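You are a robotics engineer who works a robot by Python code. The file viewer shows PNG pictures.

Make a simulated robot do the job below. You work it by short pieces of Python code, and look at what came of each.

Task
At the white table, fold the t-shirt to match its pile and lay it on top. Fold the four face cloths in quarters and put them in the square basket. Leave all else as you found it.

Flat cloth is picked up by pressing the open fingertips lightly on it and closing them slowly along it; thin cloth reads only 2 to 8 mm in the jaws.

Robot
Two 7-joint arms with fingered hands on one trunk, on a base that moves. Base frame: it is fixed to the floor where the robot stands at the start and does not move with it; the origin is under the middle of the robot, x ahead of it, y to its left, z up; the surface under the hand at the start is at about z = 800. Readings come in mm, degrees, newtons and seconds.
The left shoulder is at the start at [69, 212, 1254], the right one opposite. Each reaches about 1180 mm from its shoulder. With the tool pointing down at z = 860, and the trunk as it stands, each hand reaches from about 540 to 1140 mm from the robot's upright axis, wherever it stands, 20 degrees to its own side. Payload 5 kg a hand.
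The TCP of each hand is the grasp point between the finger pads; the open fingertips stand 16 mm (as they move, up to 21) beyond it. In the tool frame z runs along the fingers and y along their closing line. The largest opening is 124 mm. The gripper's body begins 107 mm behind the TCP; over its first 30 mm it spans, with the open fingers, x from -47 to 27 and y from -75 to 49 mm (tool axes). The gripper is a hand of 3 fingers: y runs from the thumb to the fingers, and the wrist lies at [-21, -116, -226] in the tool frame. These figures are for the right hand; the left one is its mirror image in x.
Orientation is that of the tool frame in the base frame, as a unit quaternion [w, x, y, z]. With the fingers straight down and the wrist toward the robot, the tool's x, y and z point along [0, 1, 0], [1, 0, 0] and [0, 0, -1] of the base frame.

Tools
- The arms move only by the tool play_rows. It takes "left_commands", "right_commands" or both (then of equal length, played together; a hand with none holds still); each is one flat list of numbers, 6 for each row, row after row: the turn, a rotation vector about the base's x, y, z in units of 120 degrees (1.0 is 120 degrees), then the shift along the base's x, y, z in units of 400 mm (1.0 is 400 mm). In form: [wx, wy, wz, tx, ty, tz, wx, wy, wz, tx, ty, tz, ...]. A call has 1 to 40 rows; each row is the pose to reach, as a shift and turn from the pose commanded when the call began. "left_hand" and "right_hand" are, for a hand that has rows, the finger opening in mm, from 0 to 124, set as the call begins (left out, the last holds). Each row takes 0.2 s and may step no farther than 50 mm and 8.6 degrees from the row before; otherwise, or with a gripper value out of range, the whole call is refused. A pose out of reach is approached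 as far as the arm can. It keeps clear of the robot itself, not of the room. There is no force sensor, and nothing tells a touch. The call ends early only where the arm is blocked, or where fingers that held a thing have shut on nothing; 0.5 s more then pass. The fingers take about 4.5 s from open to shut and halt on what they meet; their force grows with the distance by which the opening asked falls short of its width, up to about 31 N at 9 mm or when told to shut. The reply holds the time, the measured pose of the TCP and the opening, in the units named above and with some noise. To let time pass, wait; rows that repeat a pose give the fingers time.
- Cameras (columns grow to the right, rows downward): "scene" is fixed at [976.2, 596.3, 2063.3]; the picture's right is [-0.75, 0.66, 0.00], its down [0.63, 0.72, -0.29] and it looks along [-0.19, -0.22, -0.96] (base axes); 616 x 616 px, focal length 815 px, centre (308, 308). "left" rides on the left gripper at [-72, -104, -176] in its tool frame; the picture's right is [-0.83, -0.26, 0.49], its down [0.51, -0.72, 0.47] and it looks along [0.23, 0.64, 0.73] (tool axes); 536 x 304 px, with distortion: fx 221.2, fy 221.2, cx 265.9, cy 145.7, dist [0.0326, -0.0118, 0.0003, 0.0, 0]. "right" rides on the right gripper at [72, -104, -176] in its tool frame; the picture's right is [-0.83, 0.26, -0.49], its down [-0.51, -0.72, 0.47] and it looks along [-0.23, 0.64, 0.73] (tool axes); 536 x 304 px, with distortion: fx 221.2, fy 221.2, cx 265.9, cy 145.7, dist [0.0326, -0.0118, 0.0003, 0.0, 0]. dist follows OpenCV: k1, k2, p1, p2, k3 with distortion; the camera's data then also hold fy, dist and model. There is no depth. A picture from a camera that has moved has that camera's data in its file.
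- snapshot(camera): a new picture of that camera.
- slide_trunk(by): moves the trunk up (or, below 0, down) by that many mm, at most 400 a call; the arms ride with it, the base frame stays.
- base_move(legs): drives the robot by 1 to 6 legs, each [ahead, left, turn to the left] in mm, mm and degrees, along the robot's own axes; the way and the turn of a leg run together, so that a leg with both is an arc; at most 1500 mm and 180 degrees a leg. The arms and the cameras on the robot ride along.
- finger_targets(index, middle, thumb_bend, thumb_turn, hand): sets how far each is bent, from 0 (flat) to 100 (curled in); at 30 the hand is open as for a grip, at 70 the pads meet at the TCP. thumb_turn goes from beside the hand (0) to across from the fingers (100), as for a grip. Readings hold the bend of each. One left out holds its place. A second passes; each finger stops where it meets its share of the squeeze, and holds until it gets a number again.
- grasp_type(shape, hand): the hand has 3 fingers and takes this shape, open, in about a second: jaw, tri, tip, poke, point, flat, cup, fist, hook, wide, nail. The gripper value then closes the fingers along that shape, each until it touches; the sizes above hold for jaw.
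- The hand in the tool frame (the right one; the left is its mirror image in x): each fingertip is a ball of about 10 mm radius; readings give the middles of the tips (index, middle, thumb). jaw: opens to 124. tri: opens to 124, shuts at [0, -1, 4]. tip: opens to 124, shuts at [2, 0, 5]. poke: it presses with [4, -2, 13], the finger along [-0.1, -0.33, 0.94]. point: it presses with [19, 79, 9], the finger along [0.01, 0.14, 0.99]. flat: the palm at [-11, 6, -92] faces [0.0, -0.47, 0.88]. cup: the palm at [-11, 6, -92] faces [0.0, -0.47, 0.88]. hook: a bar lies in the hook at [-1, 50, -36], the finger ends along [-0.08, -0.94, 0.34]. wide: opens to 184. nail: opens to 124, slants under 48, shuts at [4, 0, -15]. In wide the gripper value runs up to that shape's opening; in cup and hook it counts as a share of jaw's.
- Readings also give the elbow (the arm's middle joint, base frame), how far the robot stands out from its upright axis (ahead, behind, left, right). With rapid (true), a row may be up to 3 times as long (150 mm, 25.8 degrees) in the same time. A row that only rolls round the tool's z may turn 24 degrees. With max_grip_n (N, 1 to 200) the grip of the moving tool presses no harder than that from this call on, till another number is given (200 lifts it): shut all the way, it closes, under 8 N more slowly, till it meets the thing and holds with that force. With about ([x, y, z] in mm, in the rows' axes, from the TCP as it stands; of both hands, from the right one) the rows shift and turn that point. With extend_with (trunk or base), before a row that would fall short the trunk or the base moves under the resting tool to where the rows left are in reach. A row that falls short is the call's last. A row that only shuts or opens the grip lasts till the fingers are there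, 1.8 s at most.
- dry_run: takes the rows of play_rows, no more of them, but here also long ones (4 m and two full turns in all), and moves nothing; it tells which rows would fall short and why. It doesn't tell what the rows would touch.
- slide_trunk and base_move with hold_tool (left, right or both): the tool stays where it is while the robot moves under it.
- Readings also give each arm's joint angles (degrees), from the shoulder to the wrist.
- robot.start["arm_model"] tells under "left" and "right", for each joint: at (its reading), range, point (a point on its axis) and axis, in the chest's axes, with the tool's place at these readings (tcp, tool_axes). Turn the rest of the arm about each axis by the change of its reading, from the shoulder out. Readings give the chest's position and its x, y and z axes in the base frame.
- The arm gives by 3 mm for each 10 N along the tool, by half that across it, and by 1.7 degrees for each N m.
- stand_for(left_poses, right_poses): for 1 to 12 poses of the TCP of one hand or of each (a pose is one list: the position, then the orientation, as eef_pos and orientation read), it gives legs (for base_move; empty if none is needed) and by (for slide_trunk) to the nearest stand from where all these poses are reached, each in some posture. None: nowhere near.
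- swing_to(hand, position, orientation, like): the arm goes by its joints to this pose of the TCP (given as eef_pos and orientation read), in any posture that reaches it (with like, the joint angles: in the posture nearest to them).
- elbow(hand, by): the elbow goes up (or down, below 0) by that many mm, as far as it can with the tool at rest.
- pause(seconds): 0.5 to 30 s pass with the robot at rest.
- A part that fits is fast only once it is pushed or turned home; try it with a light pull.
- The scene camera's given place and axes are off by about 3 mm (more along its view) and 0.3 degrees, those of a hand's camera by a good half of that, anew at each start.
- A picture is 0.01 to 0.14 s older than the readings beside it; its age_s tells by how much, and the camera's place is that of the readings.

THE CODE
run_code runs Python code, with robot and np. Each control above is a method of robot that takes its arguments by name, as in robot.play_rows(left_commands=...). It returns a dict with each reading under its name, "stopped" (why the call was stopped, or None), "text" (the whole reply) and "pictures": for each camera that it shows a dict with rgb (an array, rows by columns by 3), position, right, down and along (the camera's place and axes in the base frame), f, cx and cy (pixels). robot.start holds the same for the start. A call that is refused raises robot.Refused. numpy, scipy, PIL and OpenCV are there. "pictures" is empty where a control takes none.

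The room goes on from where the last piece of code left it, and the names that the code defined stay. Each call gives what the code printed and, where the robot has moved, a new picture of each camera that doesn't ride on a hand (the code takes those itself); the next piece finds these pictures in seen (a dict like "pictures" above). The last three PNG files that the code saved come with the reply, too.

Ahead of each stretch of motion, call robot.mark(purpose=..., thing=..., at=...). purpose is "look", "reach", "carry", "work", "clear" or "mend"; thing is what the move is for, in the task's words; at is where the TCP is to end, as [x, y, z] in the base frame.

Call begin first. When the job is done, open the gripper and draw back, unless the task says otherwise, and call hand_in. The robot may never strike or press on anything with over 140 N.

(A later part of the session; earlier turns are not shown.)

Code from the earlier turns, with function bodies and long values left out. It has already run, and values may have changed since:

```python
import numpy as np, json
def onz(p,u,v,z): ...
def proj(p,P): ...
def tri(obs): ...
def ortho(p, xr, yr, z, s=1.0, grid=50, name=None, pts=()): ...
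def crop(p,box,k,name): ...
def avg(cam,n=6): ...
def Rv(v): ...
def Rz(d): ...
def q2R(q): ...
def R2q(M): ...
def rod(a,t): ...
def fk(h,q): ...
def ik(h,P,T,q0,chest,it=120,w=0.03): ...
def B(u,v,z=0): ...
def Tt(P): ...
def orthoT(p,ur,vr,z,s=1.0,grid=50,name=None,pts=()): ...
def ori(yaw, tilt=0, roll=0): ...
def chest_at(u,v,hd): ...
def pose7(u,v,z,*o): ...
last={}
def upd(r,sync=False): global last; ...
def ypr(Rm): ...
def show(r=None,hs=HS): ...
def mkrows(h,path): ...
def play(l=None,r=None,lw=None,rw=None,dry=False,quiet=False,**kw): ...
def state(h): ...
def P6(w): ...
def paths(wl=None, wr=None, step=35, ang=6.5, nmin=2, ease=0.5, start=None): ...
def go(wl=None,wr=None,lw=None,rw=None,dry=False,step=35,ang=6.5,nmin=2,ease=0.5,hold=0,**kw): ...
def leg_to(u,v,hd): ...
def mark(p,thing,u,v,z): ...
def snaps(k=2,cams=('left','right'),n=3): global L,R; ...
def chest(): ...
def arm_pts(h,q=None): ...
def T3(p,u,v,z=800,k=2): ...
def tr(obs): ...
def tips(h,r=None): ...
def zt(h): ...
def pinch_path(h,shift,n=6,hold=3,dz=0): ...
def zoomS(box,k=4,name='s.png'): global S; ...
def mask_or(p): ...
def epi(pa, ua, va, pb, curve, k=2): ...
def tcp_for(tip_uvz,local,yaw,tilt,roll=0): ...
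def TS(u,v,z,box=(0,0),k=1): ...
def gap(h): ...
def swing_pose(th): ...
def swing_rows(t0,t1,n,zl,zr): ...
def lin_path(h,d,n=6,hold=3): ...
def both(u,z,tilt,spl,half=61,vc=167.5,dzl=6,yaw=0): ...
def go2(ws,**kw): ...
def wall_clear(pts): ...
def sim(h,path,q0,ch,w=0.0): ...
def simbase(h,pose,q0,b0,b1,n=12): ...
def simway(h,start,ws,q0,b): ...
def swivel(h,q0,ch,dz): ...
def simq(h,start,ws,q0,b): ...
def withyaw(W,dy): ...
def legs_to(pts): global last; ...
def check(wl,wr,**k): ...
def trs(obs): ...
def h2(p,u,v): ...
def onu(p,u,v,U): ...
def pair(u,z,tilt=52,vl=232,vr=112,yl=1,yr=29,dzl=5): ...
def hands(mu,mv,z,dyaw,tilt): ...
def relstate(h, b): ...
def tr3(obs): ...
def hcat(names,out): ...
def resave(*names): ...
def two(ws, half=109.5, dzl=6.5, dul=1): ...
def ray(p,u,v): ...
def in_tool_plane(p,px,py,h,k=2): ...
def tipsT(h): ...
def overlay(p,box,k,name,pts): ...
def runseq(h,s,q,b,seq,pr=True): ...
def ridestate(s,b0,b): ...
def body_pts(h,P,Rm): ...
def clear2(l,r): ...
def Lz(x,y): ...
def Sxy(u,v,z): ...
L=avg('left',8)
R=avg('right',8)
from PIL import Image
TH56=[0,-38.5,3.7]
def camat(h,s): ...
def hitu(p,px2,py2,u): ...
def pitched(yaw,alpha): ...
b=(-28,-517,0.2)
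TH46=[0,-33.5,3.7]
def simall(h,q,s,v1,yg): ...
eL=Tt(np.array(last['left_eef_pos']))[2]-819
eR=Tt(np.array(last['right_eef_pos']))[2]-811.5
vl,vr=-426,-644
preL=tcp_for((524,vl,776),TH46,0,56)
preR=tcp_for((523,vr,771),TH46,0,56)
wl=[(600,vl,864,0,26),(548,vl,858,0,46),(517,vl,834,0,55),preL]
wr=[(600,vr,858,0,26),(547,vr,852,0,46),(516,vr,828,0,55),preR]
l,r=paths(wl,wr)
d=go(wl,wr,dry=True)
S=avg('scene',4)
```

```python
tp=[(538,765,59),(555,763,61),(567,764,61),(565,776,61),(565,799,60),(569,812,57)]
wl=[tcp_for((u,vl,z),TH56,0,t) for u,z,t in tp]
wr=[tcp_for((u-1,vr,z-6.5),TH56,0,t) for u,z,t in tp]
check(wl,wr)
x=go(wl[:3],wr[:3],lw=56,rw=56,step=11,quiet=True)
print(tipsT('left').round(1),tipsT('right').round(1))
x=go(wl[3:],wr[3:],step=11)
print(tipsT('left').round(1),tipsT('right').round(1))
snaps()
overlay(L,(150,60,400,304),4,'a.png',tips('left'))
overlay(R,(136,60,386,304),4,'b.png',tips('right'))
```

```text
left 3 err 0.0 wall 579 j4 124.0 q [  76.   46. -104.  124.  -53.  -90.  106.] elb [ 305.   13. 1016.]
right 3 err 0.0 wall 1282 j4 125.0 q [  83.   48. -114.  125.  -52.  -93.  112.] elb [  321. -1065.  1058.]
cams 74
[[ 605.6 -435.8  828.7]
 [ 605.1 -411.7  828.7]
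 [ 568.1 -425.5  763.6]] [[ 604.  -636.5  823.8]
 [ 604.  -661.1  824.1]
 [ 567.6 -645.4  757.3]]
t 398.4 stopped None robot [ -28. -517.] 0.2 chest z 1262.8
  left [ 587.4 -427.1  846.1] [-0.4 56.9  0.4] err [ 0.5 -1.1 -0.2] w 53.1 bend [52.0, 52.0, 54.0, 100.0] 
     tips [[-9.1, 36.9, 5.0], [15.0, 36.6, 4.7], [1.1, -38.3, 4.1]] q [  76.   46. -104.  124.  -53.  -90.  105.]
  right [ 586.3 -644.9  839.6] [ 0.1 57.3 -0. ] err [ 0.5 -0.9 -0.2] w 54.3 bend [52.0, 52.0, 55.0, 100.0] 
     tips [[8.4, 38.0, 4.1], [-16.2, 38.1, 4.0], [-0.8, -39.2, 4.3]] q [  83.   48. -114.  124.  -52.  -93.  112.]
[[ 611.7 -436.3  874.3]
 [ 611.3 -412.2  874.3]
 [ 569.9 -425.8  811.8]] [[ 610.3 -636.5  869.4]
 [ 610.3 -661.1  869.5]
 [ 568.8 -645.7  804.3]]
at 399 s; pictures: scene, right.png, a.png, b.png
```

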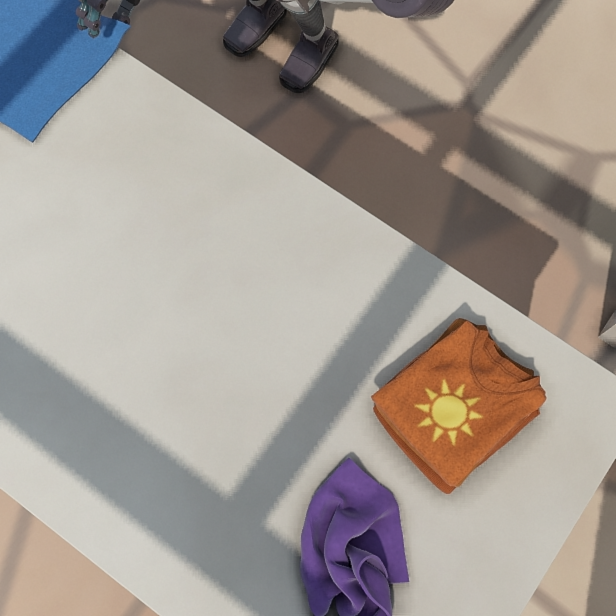

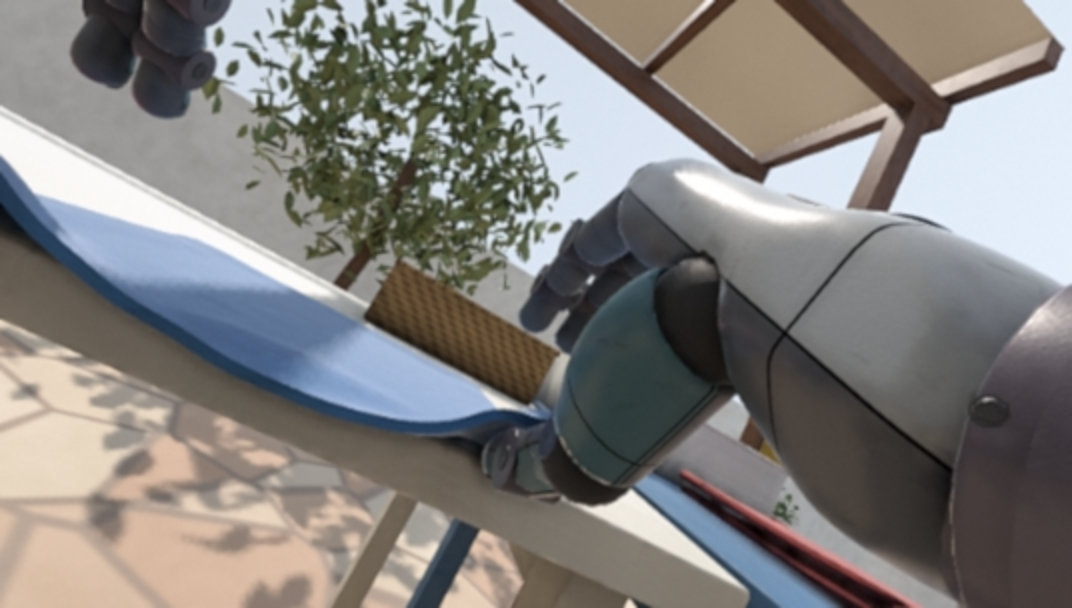

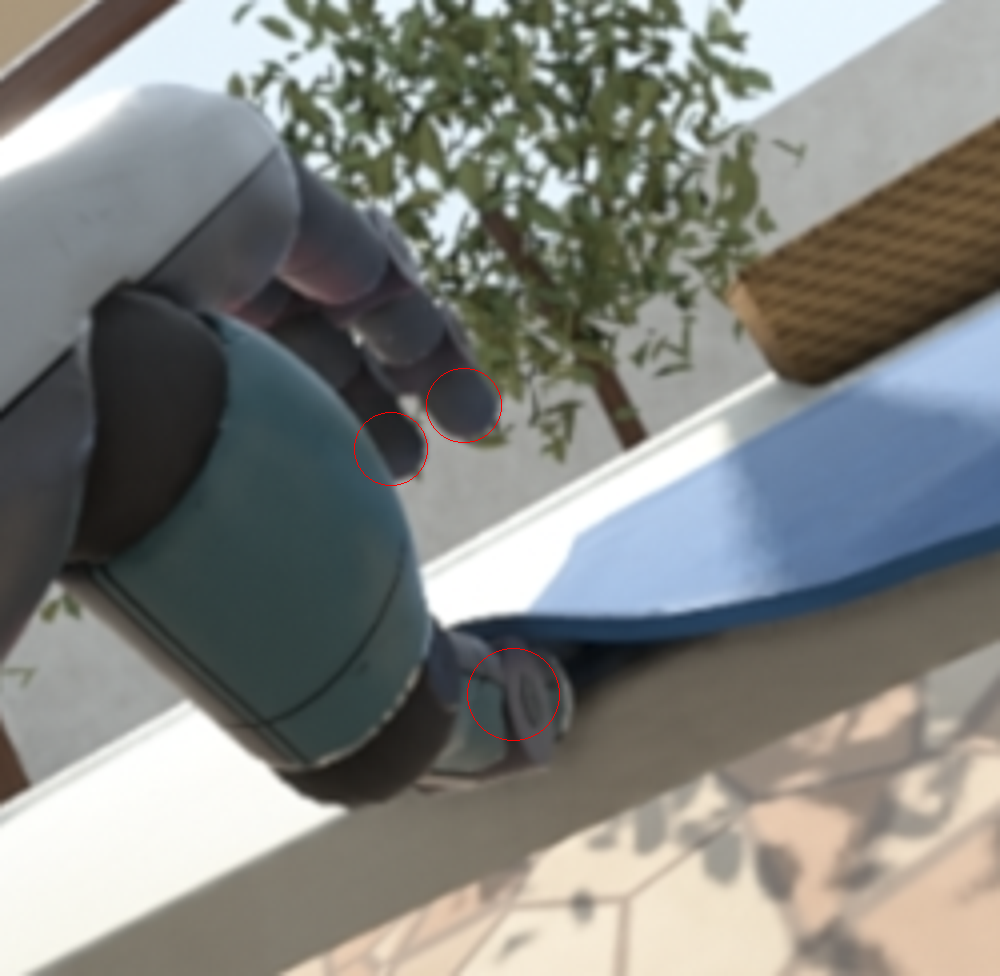

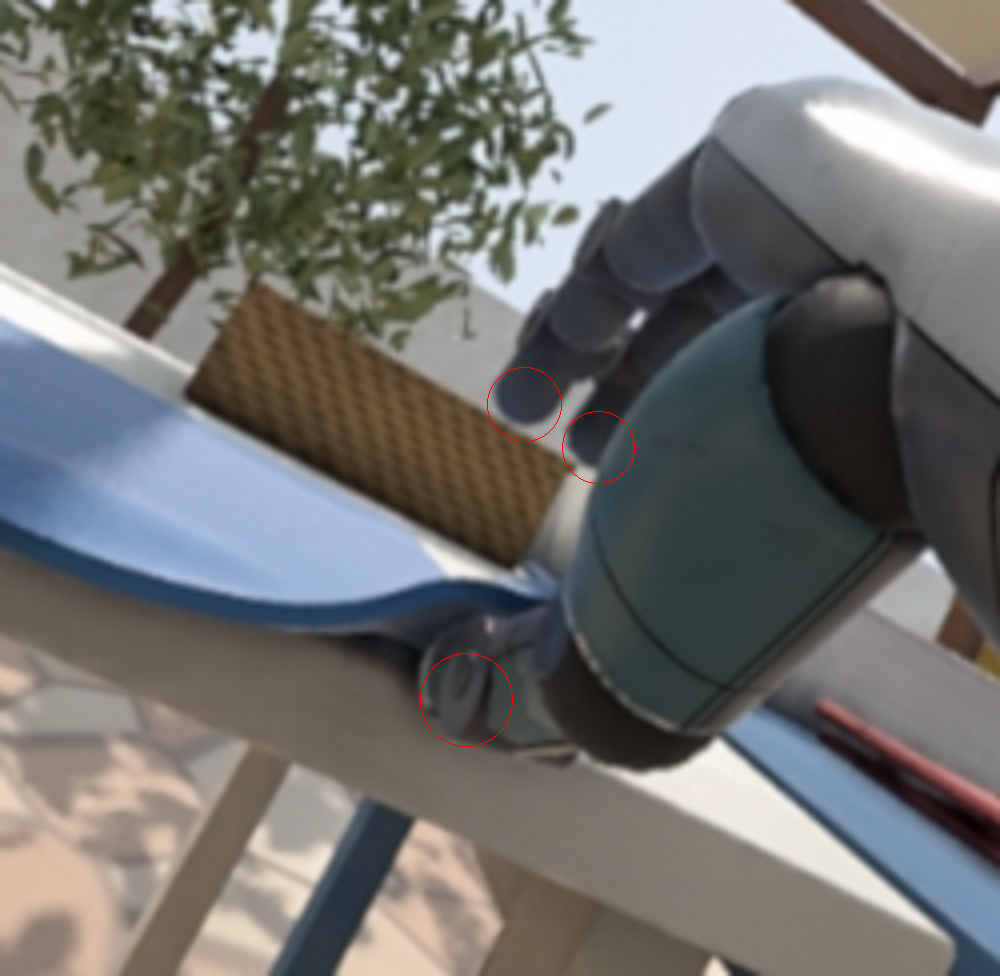

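```python
def closepath(tip,yaw,t0,t1,y0,y1,n=8,hold=3,d=(0,0,2)):
    out=[]
    for i in range(1,n+1):
        f=i/n; out.append(P6(np.array(tcp_for(np.array(tip)+np.array(d)*f,[0,y0+(y1-y0)*max(0,f*1.1-0.1),4],yaw,t0+(t1-t0)*min(1,2*f)))))
    return out+[out[-1]]*hold
l=closepath((569,vl,812),0,57,55,-38.5,-14,d=(0,0,3)); r=closepath((568,vr,805.5),0,57,55,-38.5,-14,d=(0,0,3))
x=play(l,r,lw=0,rw=0)
print(tipsT('left').round(1),gap('left'),tipsT('right').round(1),gap('right'))
snaps()
overlay(L,(150,60,400,304),4,'a.png',tips('left'))
overlay(R,(136,60,386,304),4,'b.png',tips('right'))
```

```text
t 401.2 stopped None robot [ -28. -517.] 0.2 chest z 1262.9
  left [ 574.4 -426.1  828.6] [-0.3 54.9  0.2] err [ 0.6 -0.1 -0.2] w 0.0 bend [69.0, 72.0, 69.0, 100.0] 
     tips [[-8.5, 4.8, 5.3], [15.2, 3.5, 3.7], [-1.4, -14.2, 3.6]] q [  74.   46. -104.  124.  -53.  -90.  105.]
  right [ 574. -645.  822.] [ 0.  55.1  0.1] err [ 1.2 -1.  -0.3] w 0.0 bend [67.0, 71.0, 70.0, 100.0] 
     tips [[9.2, 7.2, 5.8], [-15.3, 5.0, 5.3], [-1.2, -13.7, 5.5]] q [  82.   48. -114.  124.  -52.  -93.  112.]
[[ 581.5 -434.6  829.5]
 [ 579.4 -410.9  829.4]
 [ 569.2 -427.5  814.9]] [20.4 24.3] [[ 582.9 -635.8  824.6]
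 [ 581.2 -660.3  823.1]
 [ 570.7 -646.2  807.6]] [23.3 23.4]
at 401 s; pictures: scene, right.png, a.png, b.png
```

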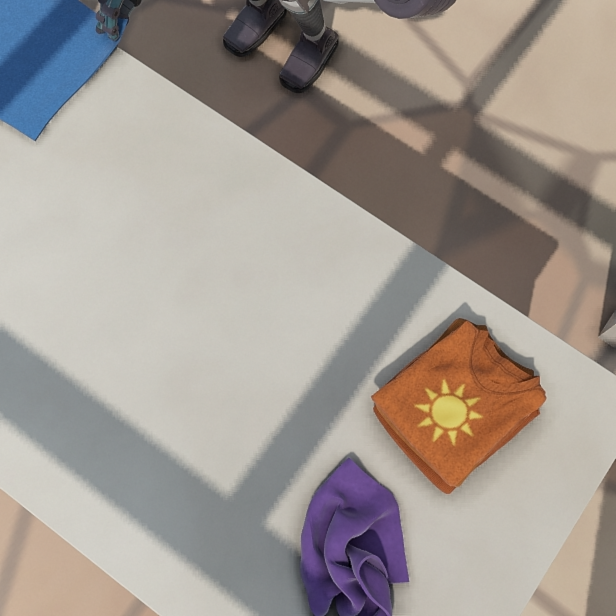

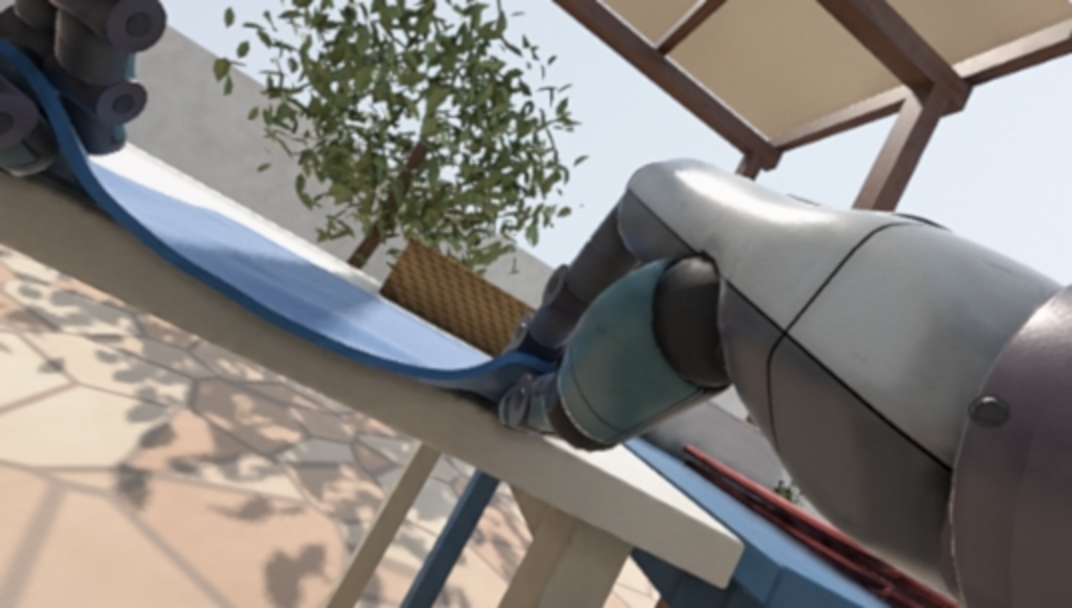

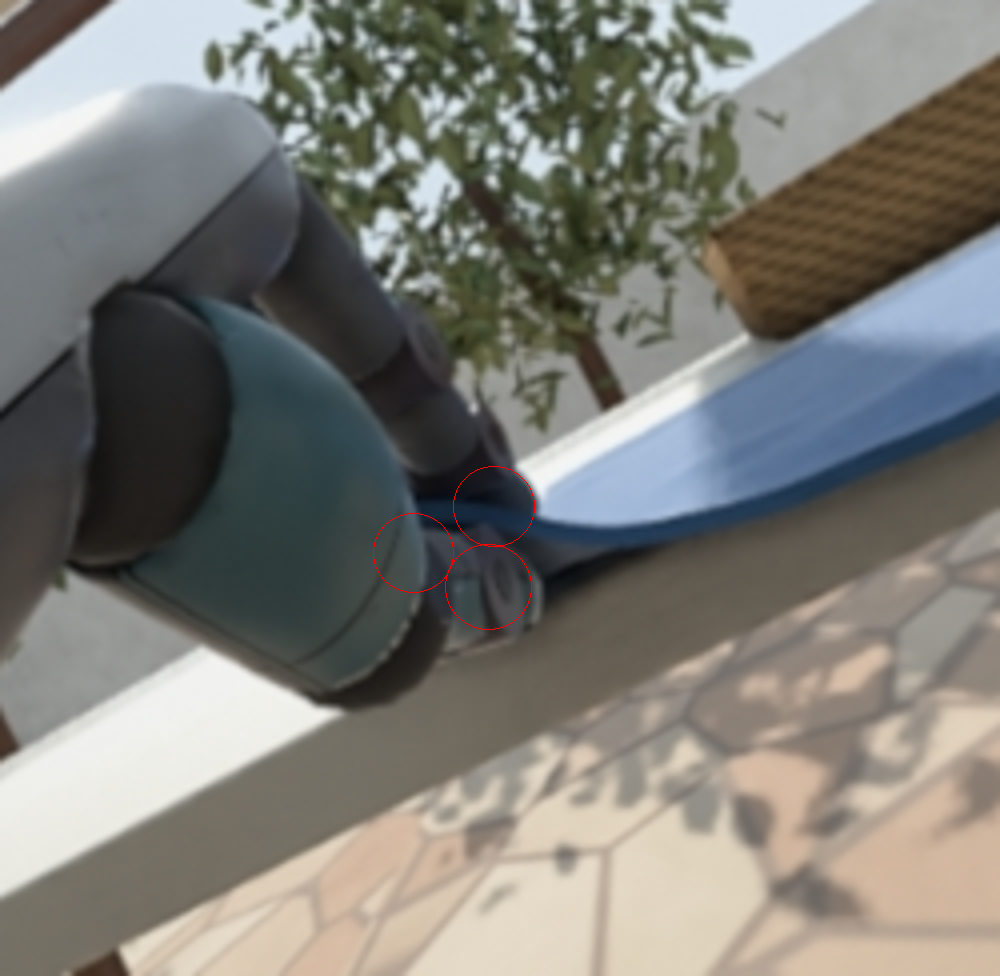

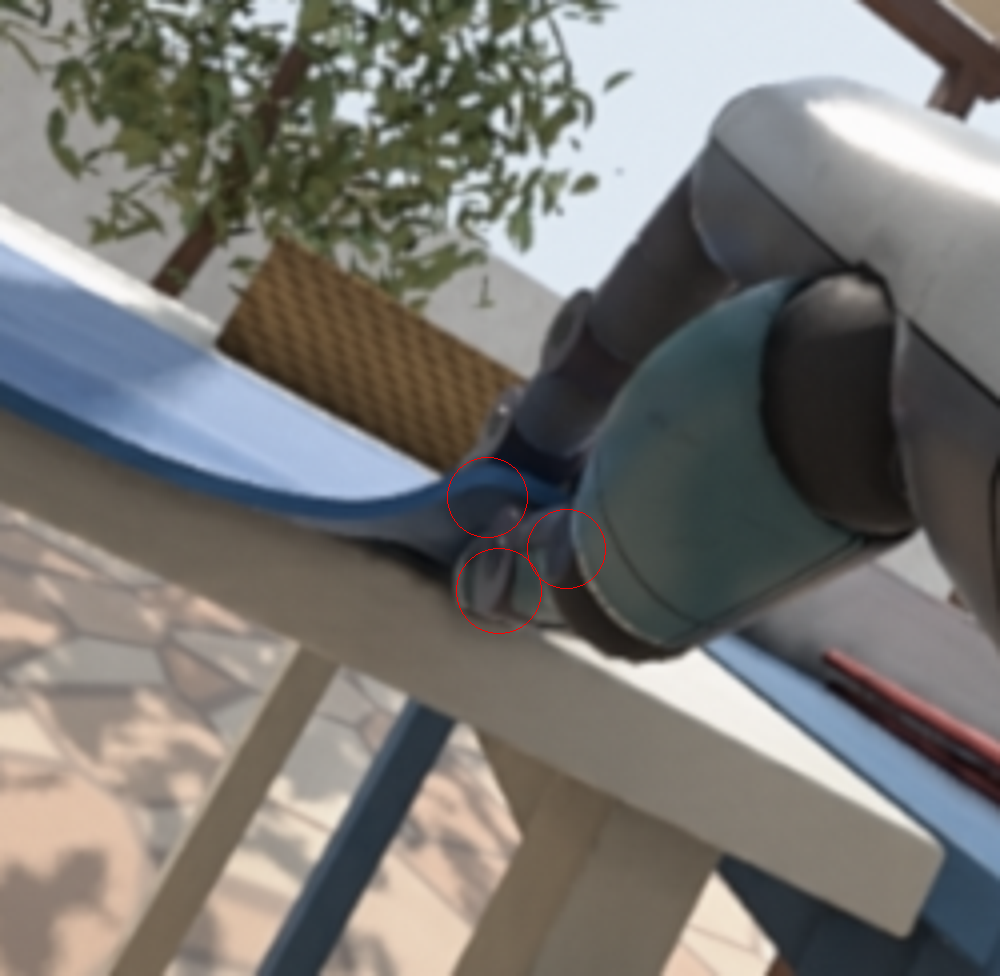

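```python
S=avg('scene',3); print(TS(35.5,140,800))
arc=[(578,848,54),(598,883,44),(640,911,29),(690,918,12),(735,904,-3),(768,874,-17),(784,848,-26)]
wl=[(u,vl,z,0,t) for u,z,t in arc]; wr=[(u-1,vr,z-6.5,0,t) for u,z,t in arc]
check(wl,wr)
d=go(wl,wr,dry=True,step=24,ang=6)
if 'every row is in reach' in d['text']:
    mark('work','blue face cloth: first fold',790,vr,830)
    x=go(wl,wr,step=24,ang=6)
    print(gap('left'),gap('right'))
    snaps()
    orthoT(R,(600,900),(-730,-330),805,2.0,50,'c1.png')
    orthoT(L,(600,900),(-730,-330),810,2.0,50,'c2.png')
    hcat(['c1.png','c2.png'],'c.png')
    Image.open('left.png').save('left.png');Image.open('right.png').save('right.png')
```

```text
[ 806.7 -410.4  800. ]
left 13 err 0.0 wall 566 j4 132.0 q [101.  29. -84.  78.  69. -78.  49.] elb [ 458. -102. 1144.]
right 13 err 0.0 wall 1284 j4 133.0 q [108.  32. -98.  78.  78. -70.  49.] elb [ 458. -956. 1194.]
cams 74
every row is in reach
left fingertips at the last pose, as now bent (base frame): [[862.0, -255.0, 840.0], [856.0, -232.0, 844.0], [845.0, -251.0, 850.0]]
right fingertips at the last pose, as now bent (base frame): [[907.0, -450.0, 833.0], [911.0, -475.0, 835.0], [891.0, -464.0, 843.0]]
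t 404.7 stopped None robot [ -28. -517.] 0.2 chest z 1263.1
  left [ 785.2 -427.1  847.7] [ -0.4 -26.3  -0.4] err [ 1.2 -1.1 -0.3] w 0.0 bend [70.0, 72.0, 69.0, 100.0] 
     tips [[-8.8, 4.9, 4.9], [15.4, 2.1, 2.8], [-0.2, -13.8, 3.5]] q [100.  29. -83.  77.  69. -78.  48.]
  right [ 784.8 -645.   841.3] [  0.2 -25.9   0.2] err [ 1.8 -1.  -0.2] w 0.0 bend [69.0, 71.0, 70.0, 100.0] 
     tips [[9.3, 5.5, 6.0], [-15.9, 5.8, 3.8], [-2.6, -7.8, 4.3]] q [108.  32. -98.  78.  78. -70.  49.]
[20.6 22.3] [17.9 19. ]
at 405 s; pictures: scene, c.png, left.png, right.png
```

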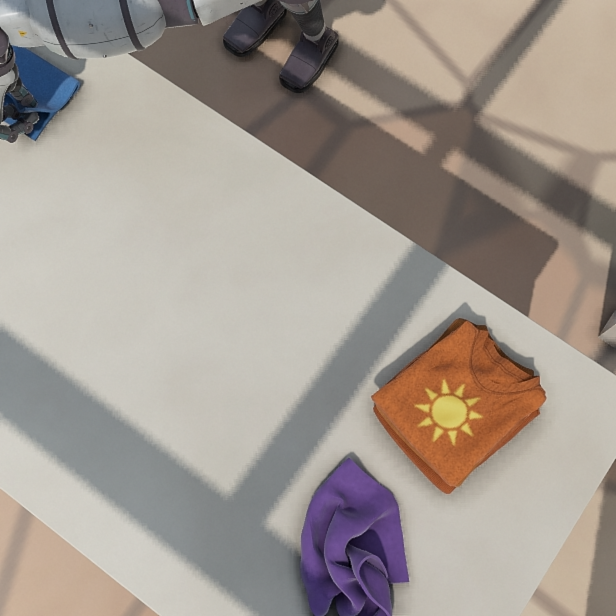

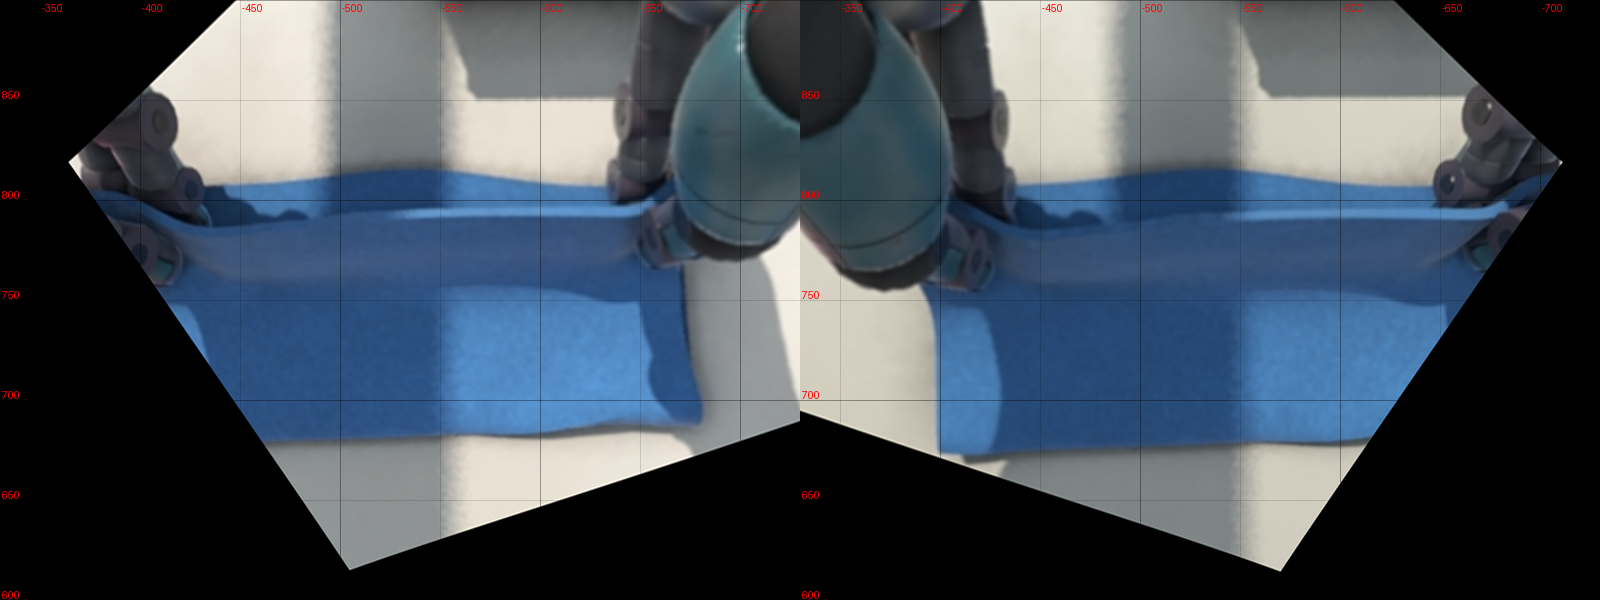

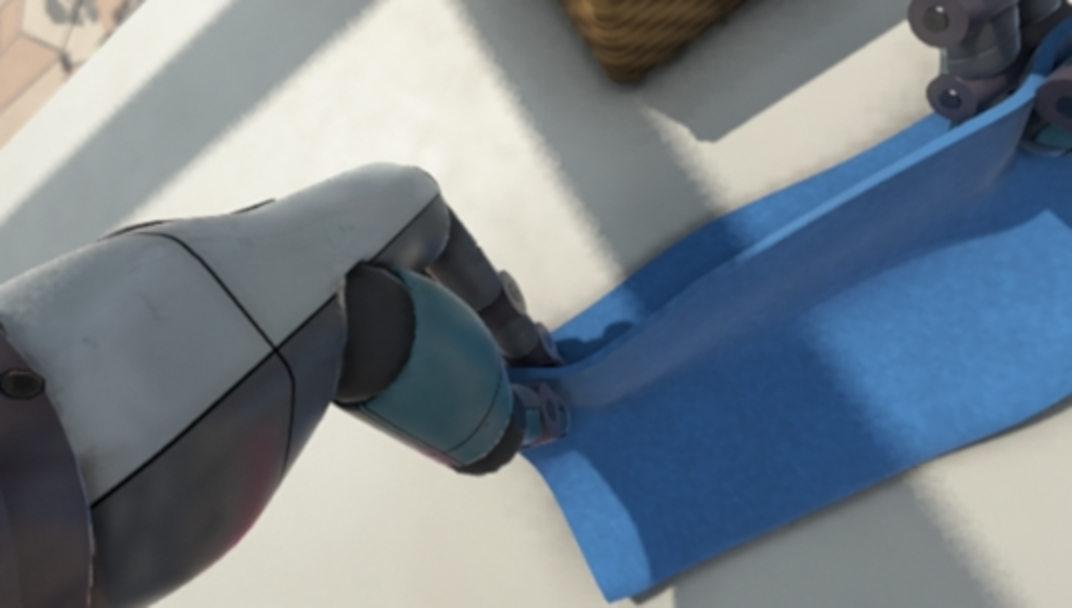

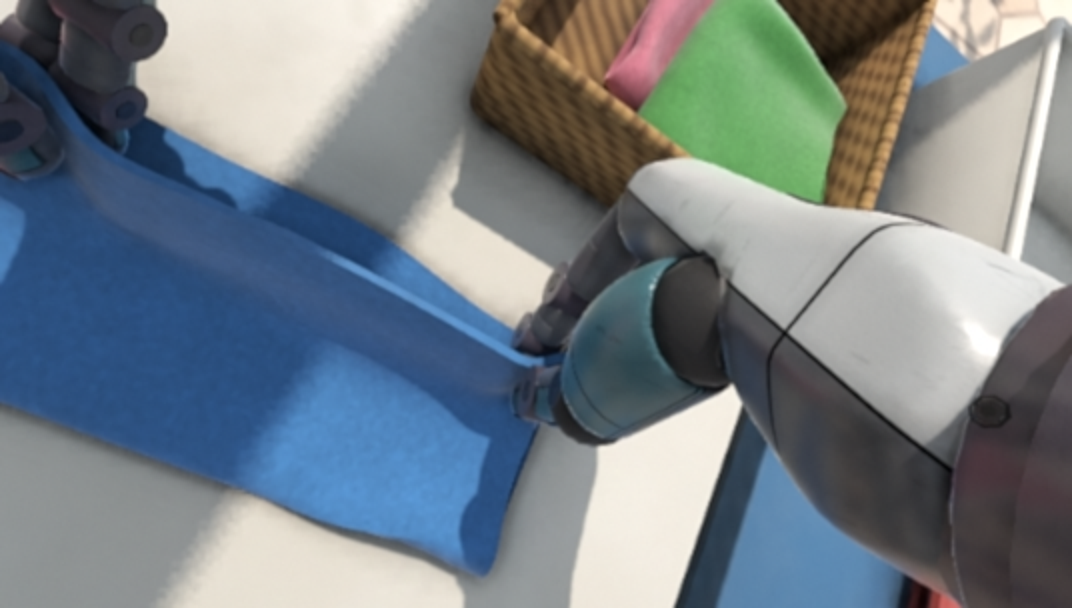

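```python
wl=[(768,vl,876,0,-20),(744,vl,897,0,-14),(742,vl,897,0,-14),(768,vl,872,0,-20),(785,vl,845,0,-27)]
wr=[(764,vr,870,0,-20),(735,vr,890,0,-14),(717,vr+1,887,0,-14),(745,vr+1,864,0,-20),(765,vr+1,838,0,-27)]
x=go(wl,wr,step=16,ang=6)
print(gap('left'),gap('right'))
snaps()
orthoT(R,(600,900),(-730,-330),805,2.0,50,'c1.png')
orthoT(L,(600,900),(-730,-330),810,2.0,50,'c2.png')
hcat(['c1.png','c2.png'],'c.png')
Image.open('left.png').save('left.png');Image.open('right.png').save('right.png')
```

```text
t 407.5 stopped None robot [ -28. -517.] 0.2 chest z 1263.7
  left [ 785.2 -426.8  845. ] [ -0.1 -27.1  -0.3] err [ 0.2 -0.8  0. ] w 0.0 bend [70.0, 72.0, 69.0, 100.0] 
     tips [[-8.8, 4.9, 4.9], [15.4, 2.1, 2.8], [-0.2, -13.8, 3.5]] q [101.  29. -84.  76.  70. -78.  48.]
  right [ 766.3 -643.3  838.3] [  0.  -26.7   0.1] err [ 1.3 -0.3  0.3] w 0.0 bend [69.0, 71.0, 70.0, 100.0] 
     tips [[9.3, 5.5, 6.0], [-15.9, 5.8, 3.8], [-2.6, -7.8, 4.3]] q [108.  34. -98.  81.  77. -70.  51.]
[20.6 22.3] [17.9 19. ]
at 408 s; pictures: scene, c.png, left.png, right.png
```

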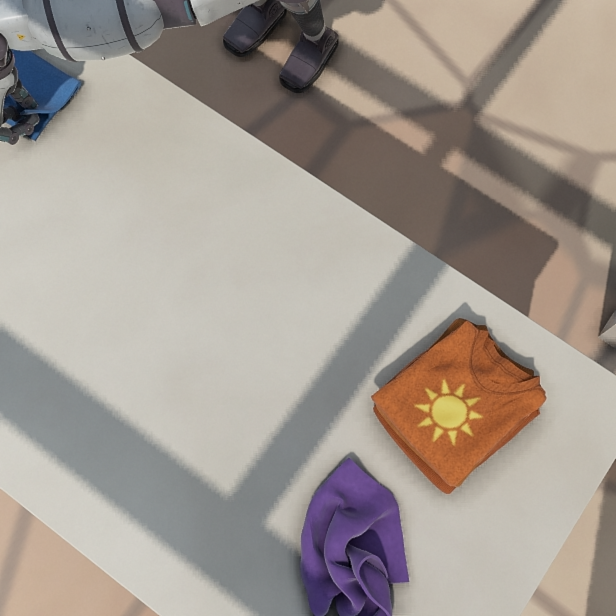

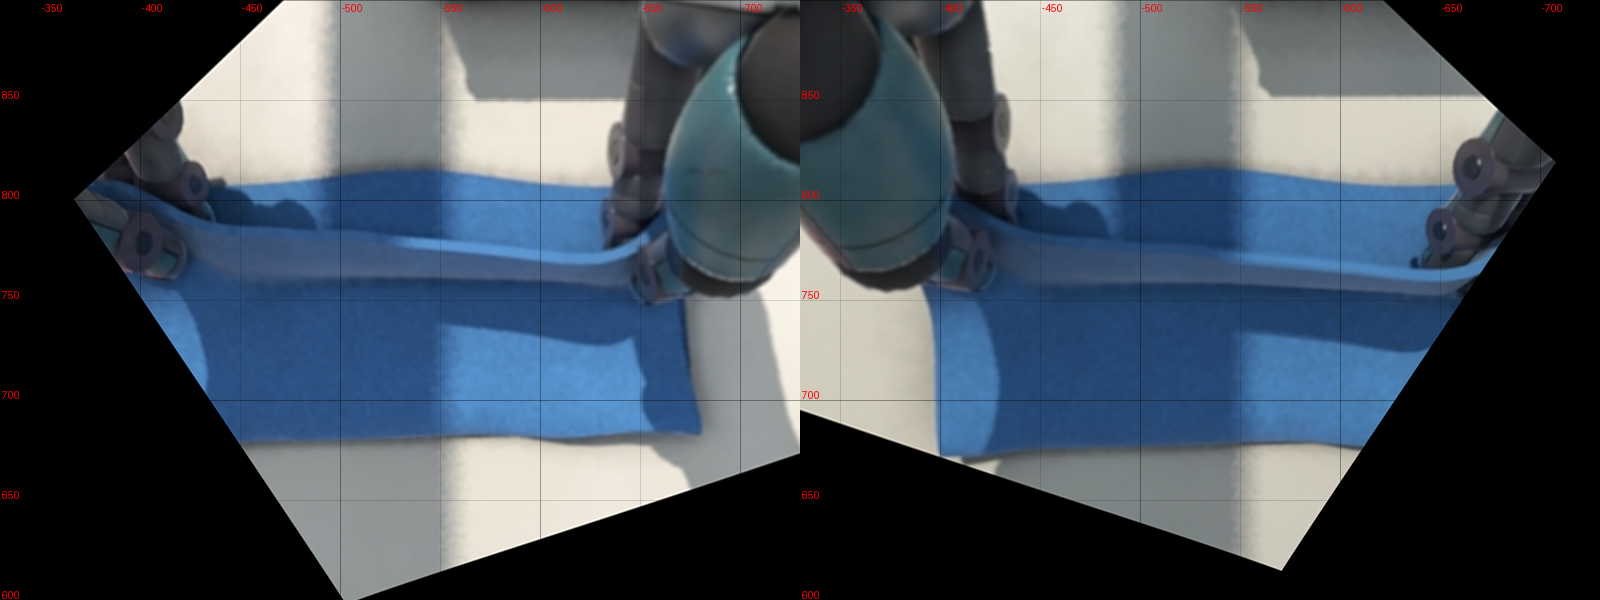

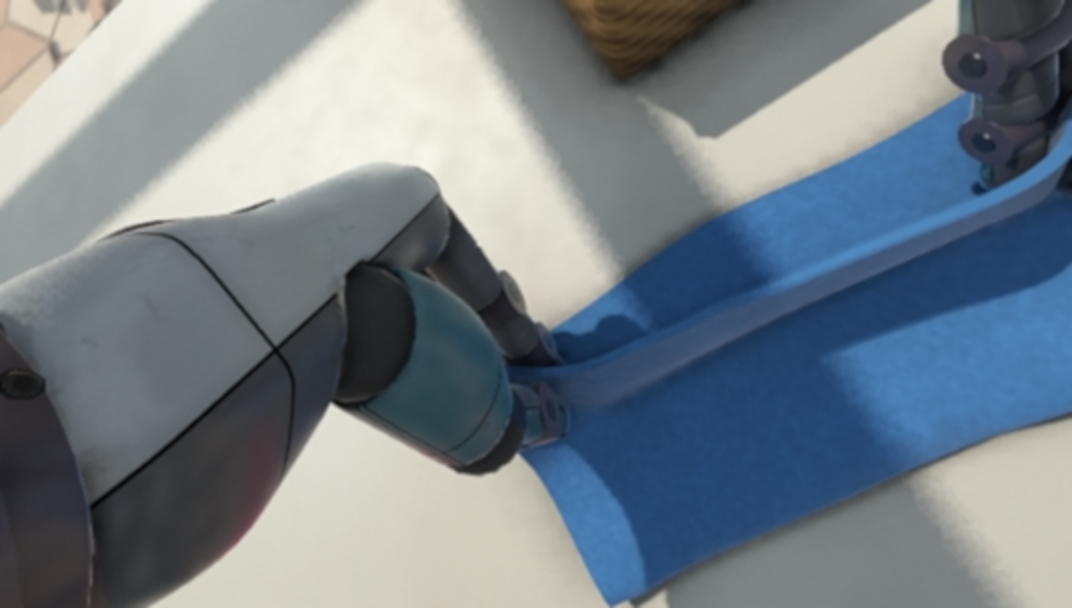

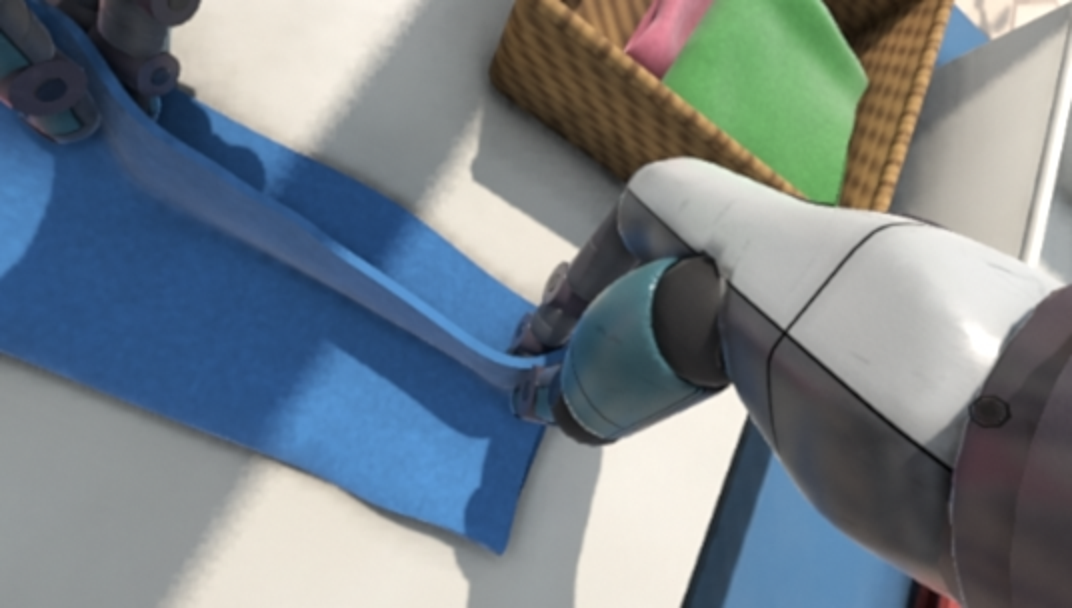

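```python
x=go([(793,vl,832,0,-32)],[(786,vr+1,825,0,-32)],step=7,ang=4,quiet=True)
mark('clear','blue face cloth',820,vr,845)
l=lin_path('left',[12,0,6],4,1); r=lin_path('right',[14,0,6],4,1)
x=play(l,r,lw=34,rw=34)
print(tipsT('left').round(1),tipsT('right').round(1))
snaps()
orthoT(R,(600,900),(-730,-330),805,2.0,50,'c1.png')
orthoT(L,(600,900),(-730,-330),810,2.0,50,'c2.png')
hcat(['c1.png','c2.png'],'c.png')
Image.open('left.png').save('left.png');Image.open('right.png').save('right.png')
```

```text
t 410.7 stopped None robot [ -28. -517.] 0.2 chest z 1262.4
  left [ 805.3 -426.8  837.8] [  0.1 -32.    0.1] err [ 0.3 -0.8 -0.2] w 34.5 bend [59.0, 59.0, 58.0, 100.0] 
     tips [[-7.7, 26.8, 5.0], [16.1, 27.2, 5.2], [-0.4, -27.4, 3.1]] q [101.  24. -83.  66.  74. -81.  42.]
  right [ 801.  -643.4  830.3] [ -0.1 -31.9  -0.2] err [ 1.  -0.4 -0.7] w 36.7 bend [59.0, 59.0, 58.0, 100.0] 
     tips [[7.8, 27.4, 5.1], [-15.9, 27.1, 4.3], [0.2, -27.4, 2.6]] q [107.  28. -97.  68.  83. -73.  42.]
[[ 825.4 -434.5  819.3]
 [ 825.6 -410.7  819. ]
 [ 780.4 -427.3  849.7]] [[ 821.6 -635.7  811.5]
 [ 821.8 -659.4  812.4]
 [ 776.4 -643.2  842.6]]
at 411 s; pictures: scene, c.png, left.png, right.png
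```

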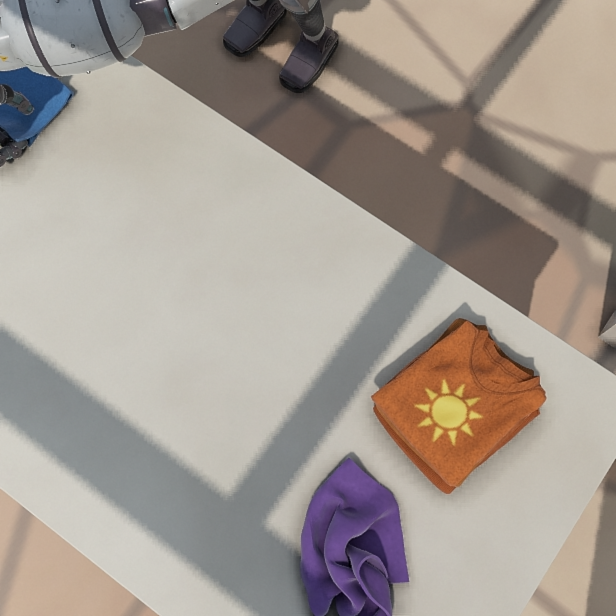

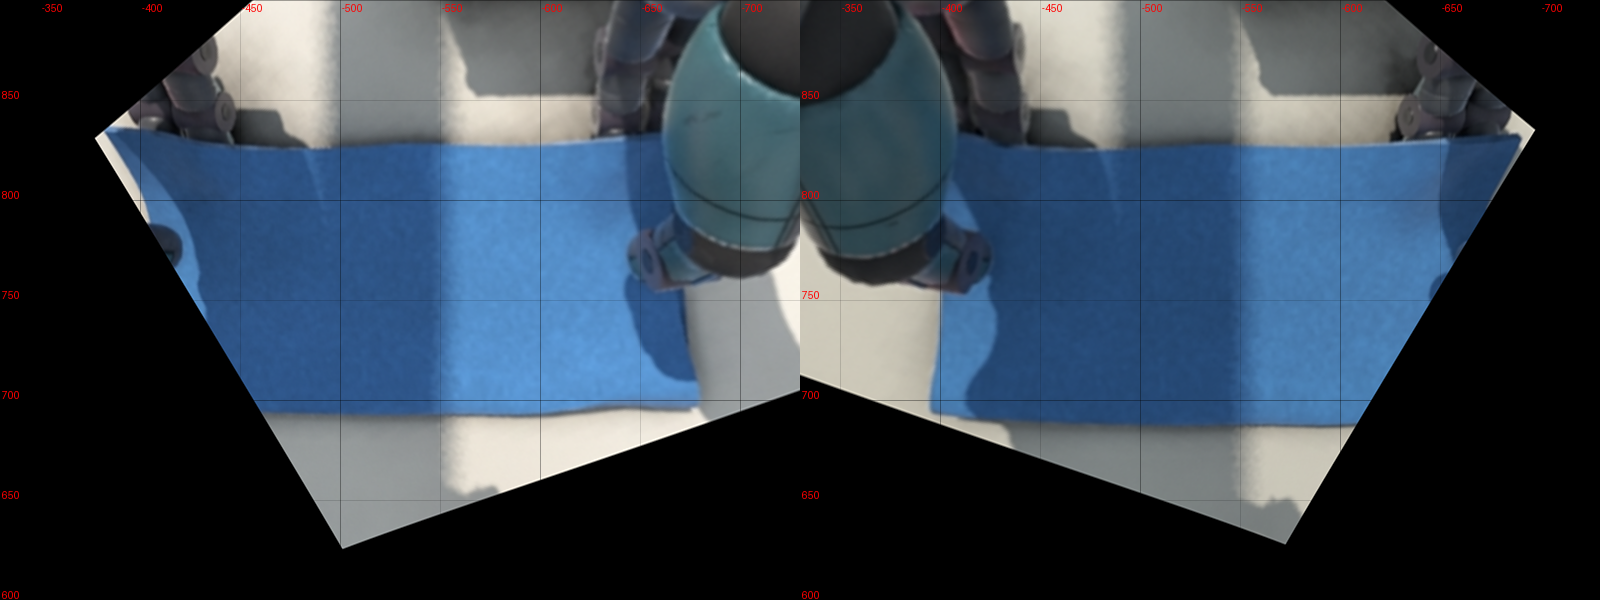

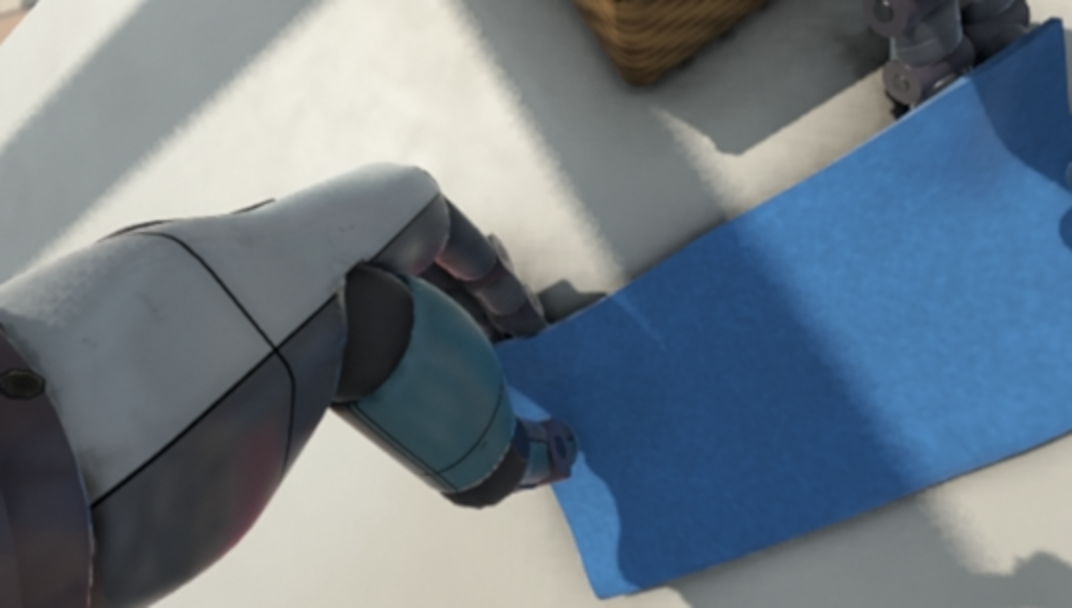

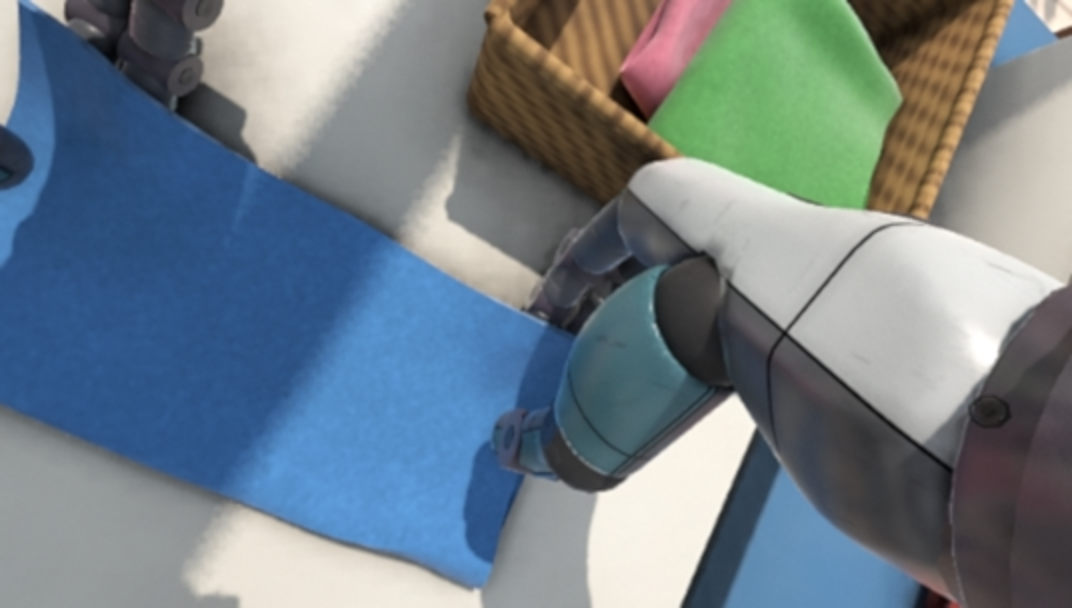

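```python
FG=[0,27,5]
vc=-517; hs=47; ro=20
def ep(h,u,z,t,loc=TH56,vc=vc,hs=hs,ro=ro):
    return tcp_for((u,vc+hs,z),loc,0,t,-ro) if h=='left' else tcp_for((u-1,vc-hs-3,z-6.5),loc,0,t,ro)
waitL=ep('left',495,768,56); print(np.round(waitL,1))
wl=[tcp_for((842,-427,821),FG,0,-17),tcp_for((842,-420,852),FG,0,-8),(740,-380,905,0,8,-4),(610,-390,900,0,32,-12),(515,-440,850,0,52,-19),waitL]
wr=[tcp_for((838,-643,814),FG,0,-17),tcp_for((838,-643,845),FG,3,-8),(800,-630,880,22,-2),(780,-590,885,52,0),(765,-555,875,80,1),(760,-540,860,92,1)]
check(wl,wr); l,r=paths(wl,wr); print(clear2(l,r),len(l))
for P,Rm in r[:5]: print(Tt(P+Rm@[0,48,-45]).round(),Tt(P+Rm@[0,49,-107]).round())
ql,_=simq('left',state('left'),wl,np.array(last['left_joint angles']),b); qr,_=simq('right',state('right'),wr,np.array(last['right_joint angles']),b)
arc2=[(598,883,44),(690,918,12),(768,874,-17),(790,835,-32)]
sl=[[ep('left',567,764,61),ep('left',569,812,57)],[(u,vc+hs,z,0,t,-ro) for u,z,t in arc2]]
sr=[[(760,-540,815,92,1),(686,-517,815,2,1)],[(680,-520,845,0,4,3),(610,-555,865,0,26,12),(545,-570,850,0,46,19),ep('right',515,775,56)],[ep('right',567,764,61),ep('right',569,812,57)],[(u,vc-hs-3,z-6,0,t,ro) for u,z,t in arc2]]
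runseq('left',np.array(waitL),ql,b,sl); runseq('right',np.r_[wr[-1],0],qr,b,sr)
for u,z,t in [(580,840,57)]+arc2:
    print(t,clear2([P6(np.array((u,vc+hs,z,0,t,-ro),float))],[P6(np.array((u,vc-hs-3,z-6,0,t,ro),float))]))
```

```text
[ 513.6 -468.7  801.9    0.    56.   -20. ]
left 19 err 0.0 wall 489 j4 136.0 q [ 59.  50. -94. 123. -70. -70. 120.] elb [216.  40. 973.]
right 19 err 0.0 wall 1348 j4 93.0 q [103.  31. -90.  76. 113. -57. -58.] elb [ 457. -946. 1159.]
cams 72
12 19
[ 869. -643.  845.] [ 899. -643.  899.]
[ 872. -643.  849.] [ 898. -643.  905.]
[ 873. -643.  854.] [ 895. -643.  912.]
[ 870. -643.  867.] [ 885. -643.  927.]
[ 865. -641.  892.] [ 875. -641.  954.]
   left [587.0, -469.0, 846.0, 0.0, 57.0, -20.0] [65.0, 50.0, -91.0, 123.0, -63.0, -66.0, 119.0] {'err': 0.0, 'j4': 122, 'j6': (-69, -66), 'j2': 47} [254.0, 40.0, 993.0]
   left [790, -470, 835, 0, -32, -20] [100.0, 30.0, -87.0, 73.0, 86.0, -66.0, 53.0] {'err': 0.0, 'j4': 131, 'j6': (-66, -56), 'j2': 29} [461.0, -97.0, 1140.0]
   right [686, -517, 815, 2, 1] [100.0, 33.0, -97.0, 109.0, 33.0, -73.0, 86.0] {'err': 0.0, 'j4': 108, 'j6': (-73, -32), 'j2': 30} [446.0, -958.0, 1132.0]
   right [533.0, -568.0, 802.0, 0.0, 56.0, 20.0] [72.0, 49.0, -109.0, 123.0, -66.0, -78.0, 124.0] {'err': 0.0, 'j4': 133, 'j6': (-77, -73), 'j2': 35} [282.0, -1065.0, 1012.0]
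   right [586.0, -568.0, 840.0, 0.0, 57.0, 20.0] [77.0, 50.0, -106.0, 122.0, -61.0, -74.0, 124.0] {'err': 0.0, 'j4': 122, 'j6': (-76, -73), 'j2': 47} [300.0, -1067.0, 1034.0]
   right [790, -567, 829, 0, -32, 20] [109.0, 30.0, -102.0, 73.0, 97.0, -57.0, 52.0] {'err': 0.0, 'j4': 130, 'j6': (-71, -47), 'j2': 29} [473.0, -933.0, 1193.0]
57 22
44 22
12 22
-17 22
-32 22
at 411 s; pictures: none, as the robot has not moved
```

```python
d=play(l,r,dry=True)
if 'every row is in reach' in d['text']:
    x=play(l[:6],r[:6],quiet=True)
    mark('reach','blue face cloth: folded strip',760,-540,860)
    x=play(l[6:],r[6:],lw=56,rw=60)
    snaps()
    S=avg('scene',3)
    orthoT(R,(620,900),(-720,-360),805,2.2,50,'c1.png')
    orthoT(S,(620,900),(-720,-360),805,2.2,50,'c2.png')
    hcat(['c1.png','c2.png'],'c.png')
    Image.open('left.png').save('left.png');Image.open('right.png').save('right.png')
```

```text
every row is in reach
left fingertips at the last pose, as now bent (base frame): [[622.0, -353.0, 823.0], [624.0, -329.0, 819.0], [591.0, -351.0, 777.0]]
right fingertips at the last pose, as now bent (base frame): [[845.0, -339.0, 855.0], [869.0, -333.0, 856.0], [867.0, -390.0, 856.0]]
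t 416.7 stopped None robot [ -28. -517.] 0.2 chest z 1262.9
  left [ 514.3 -469.9  802.2] [ -0.2  55.8 -19.9] err [ 0.6 -1.1  0.3] w 54.8 bend [52.0, 52.0, 53.0, 100.0] 
     tips [[-8.5, 37.7, 4.8], [15.7, 37.3, 5.2], [-0.4, -39.0, 3.5]] q [ 58.  50. -94. 123. -70. -70. 120.]
  right [ 761.  -541.7  859.3] [91.9  1.2  0.2] err [ 1.  -1.7 -0.7] w 59.2 bend [51.0, 51.0, 51.0, 100.0] 
     tips [[7.7, 38.9, 5.1], [-16.9, 40.3, 4.1], [0.3, -40.6, 2.9]] q [102.  31. -89.  76. 112. -58. -58.]
at 417 s; pictures: scene, c.png, left.png, right.png
```

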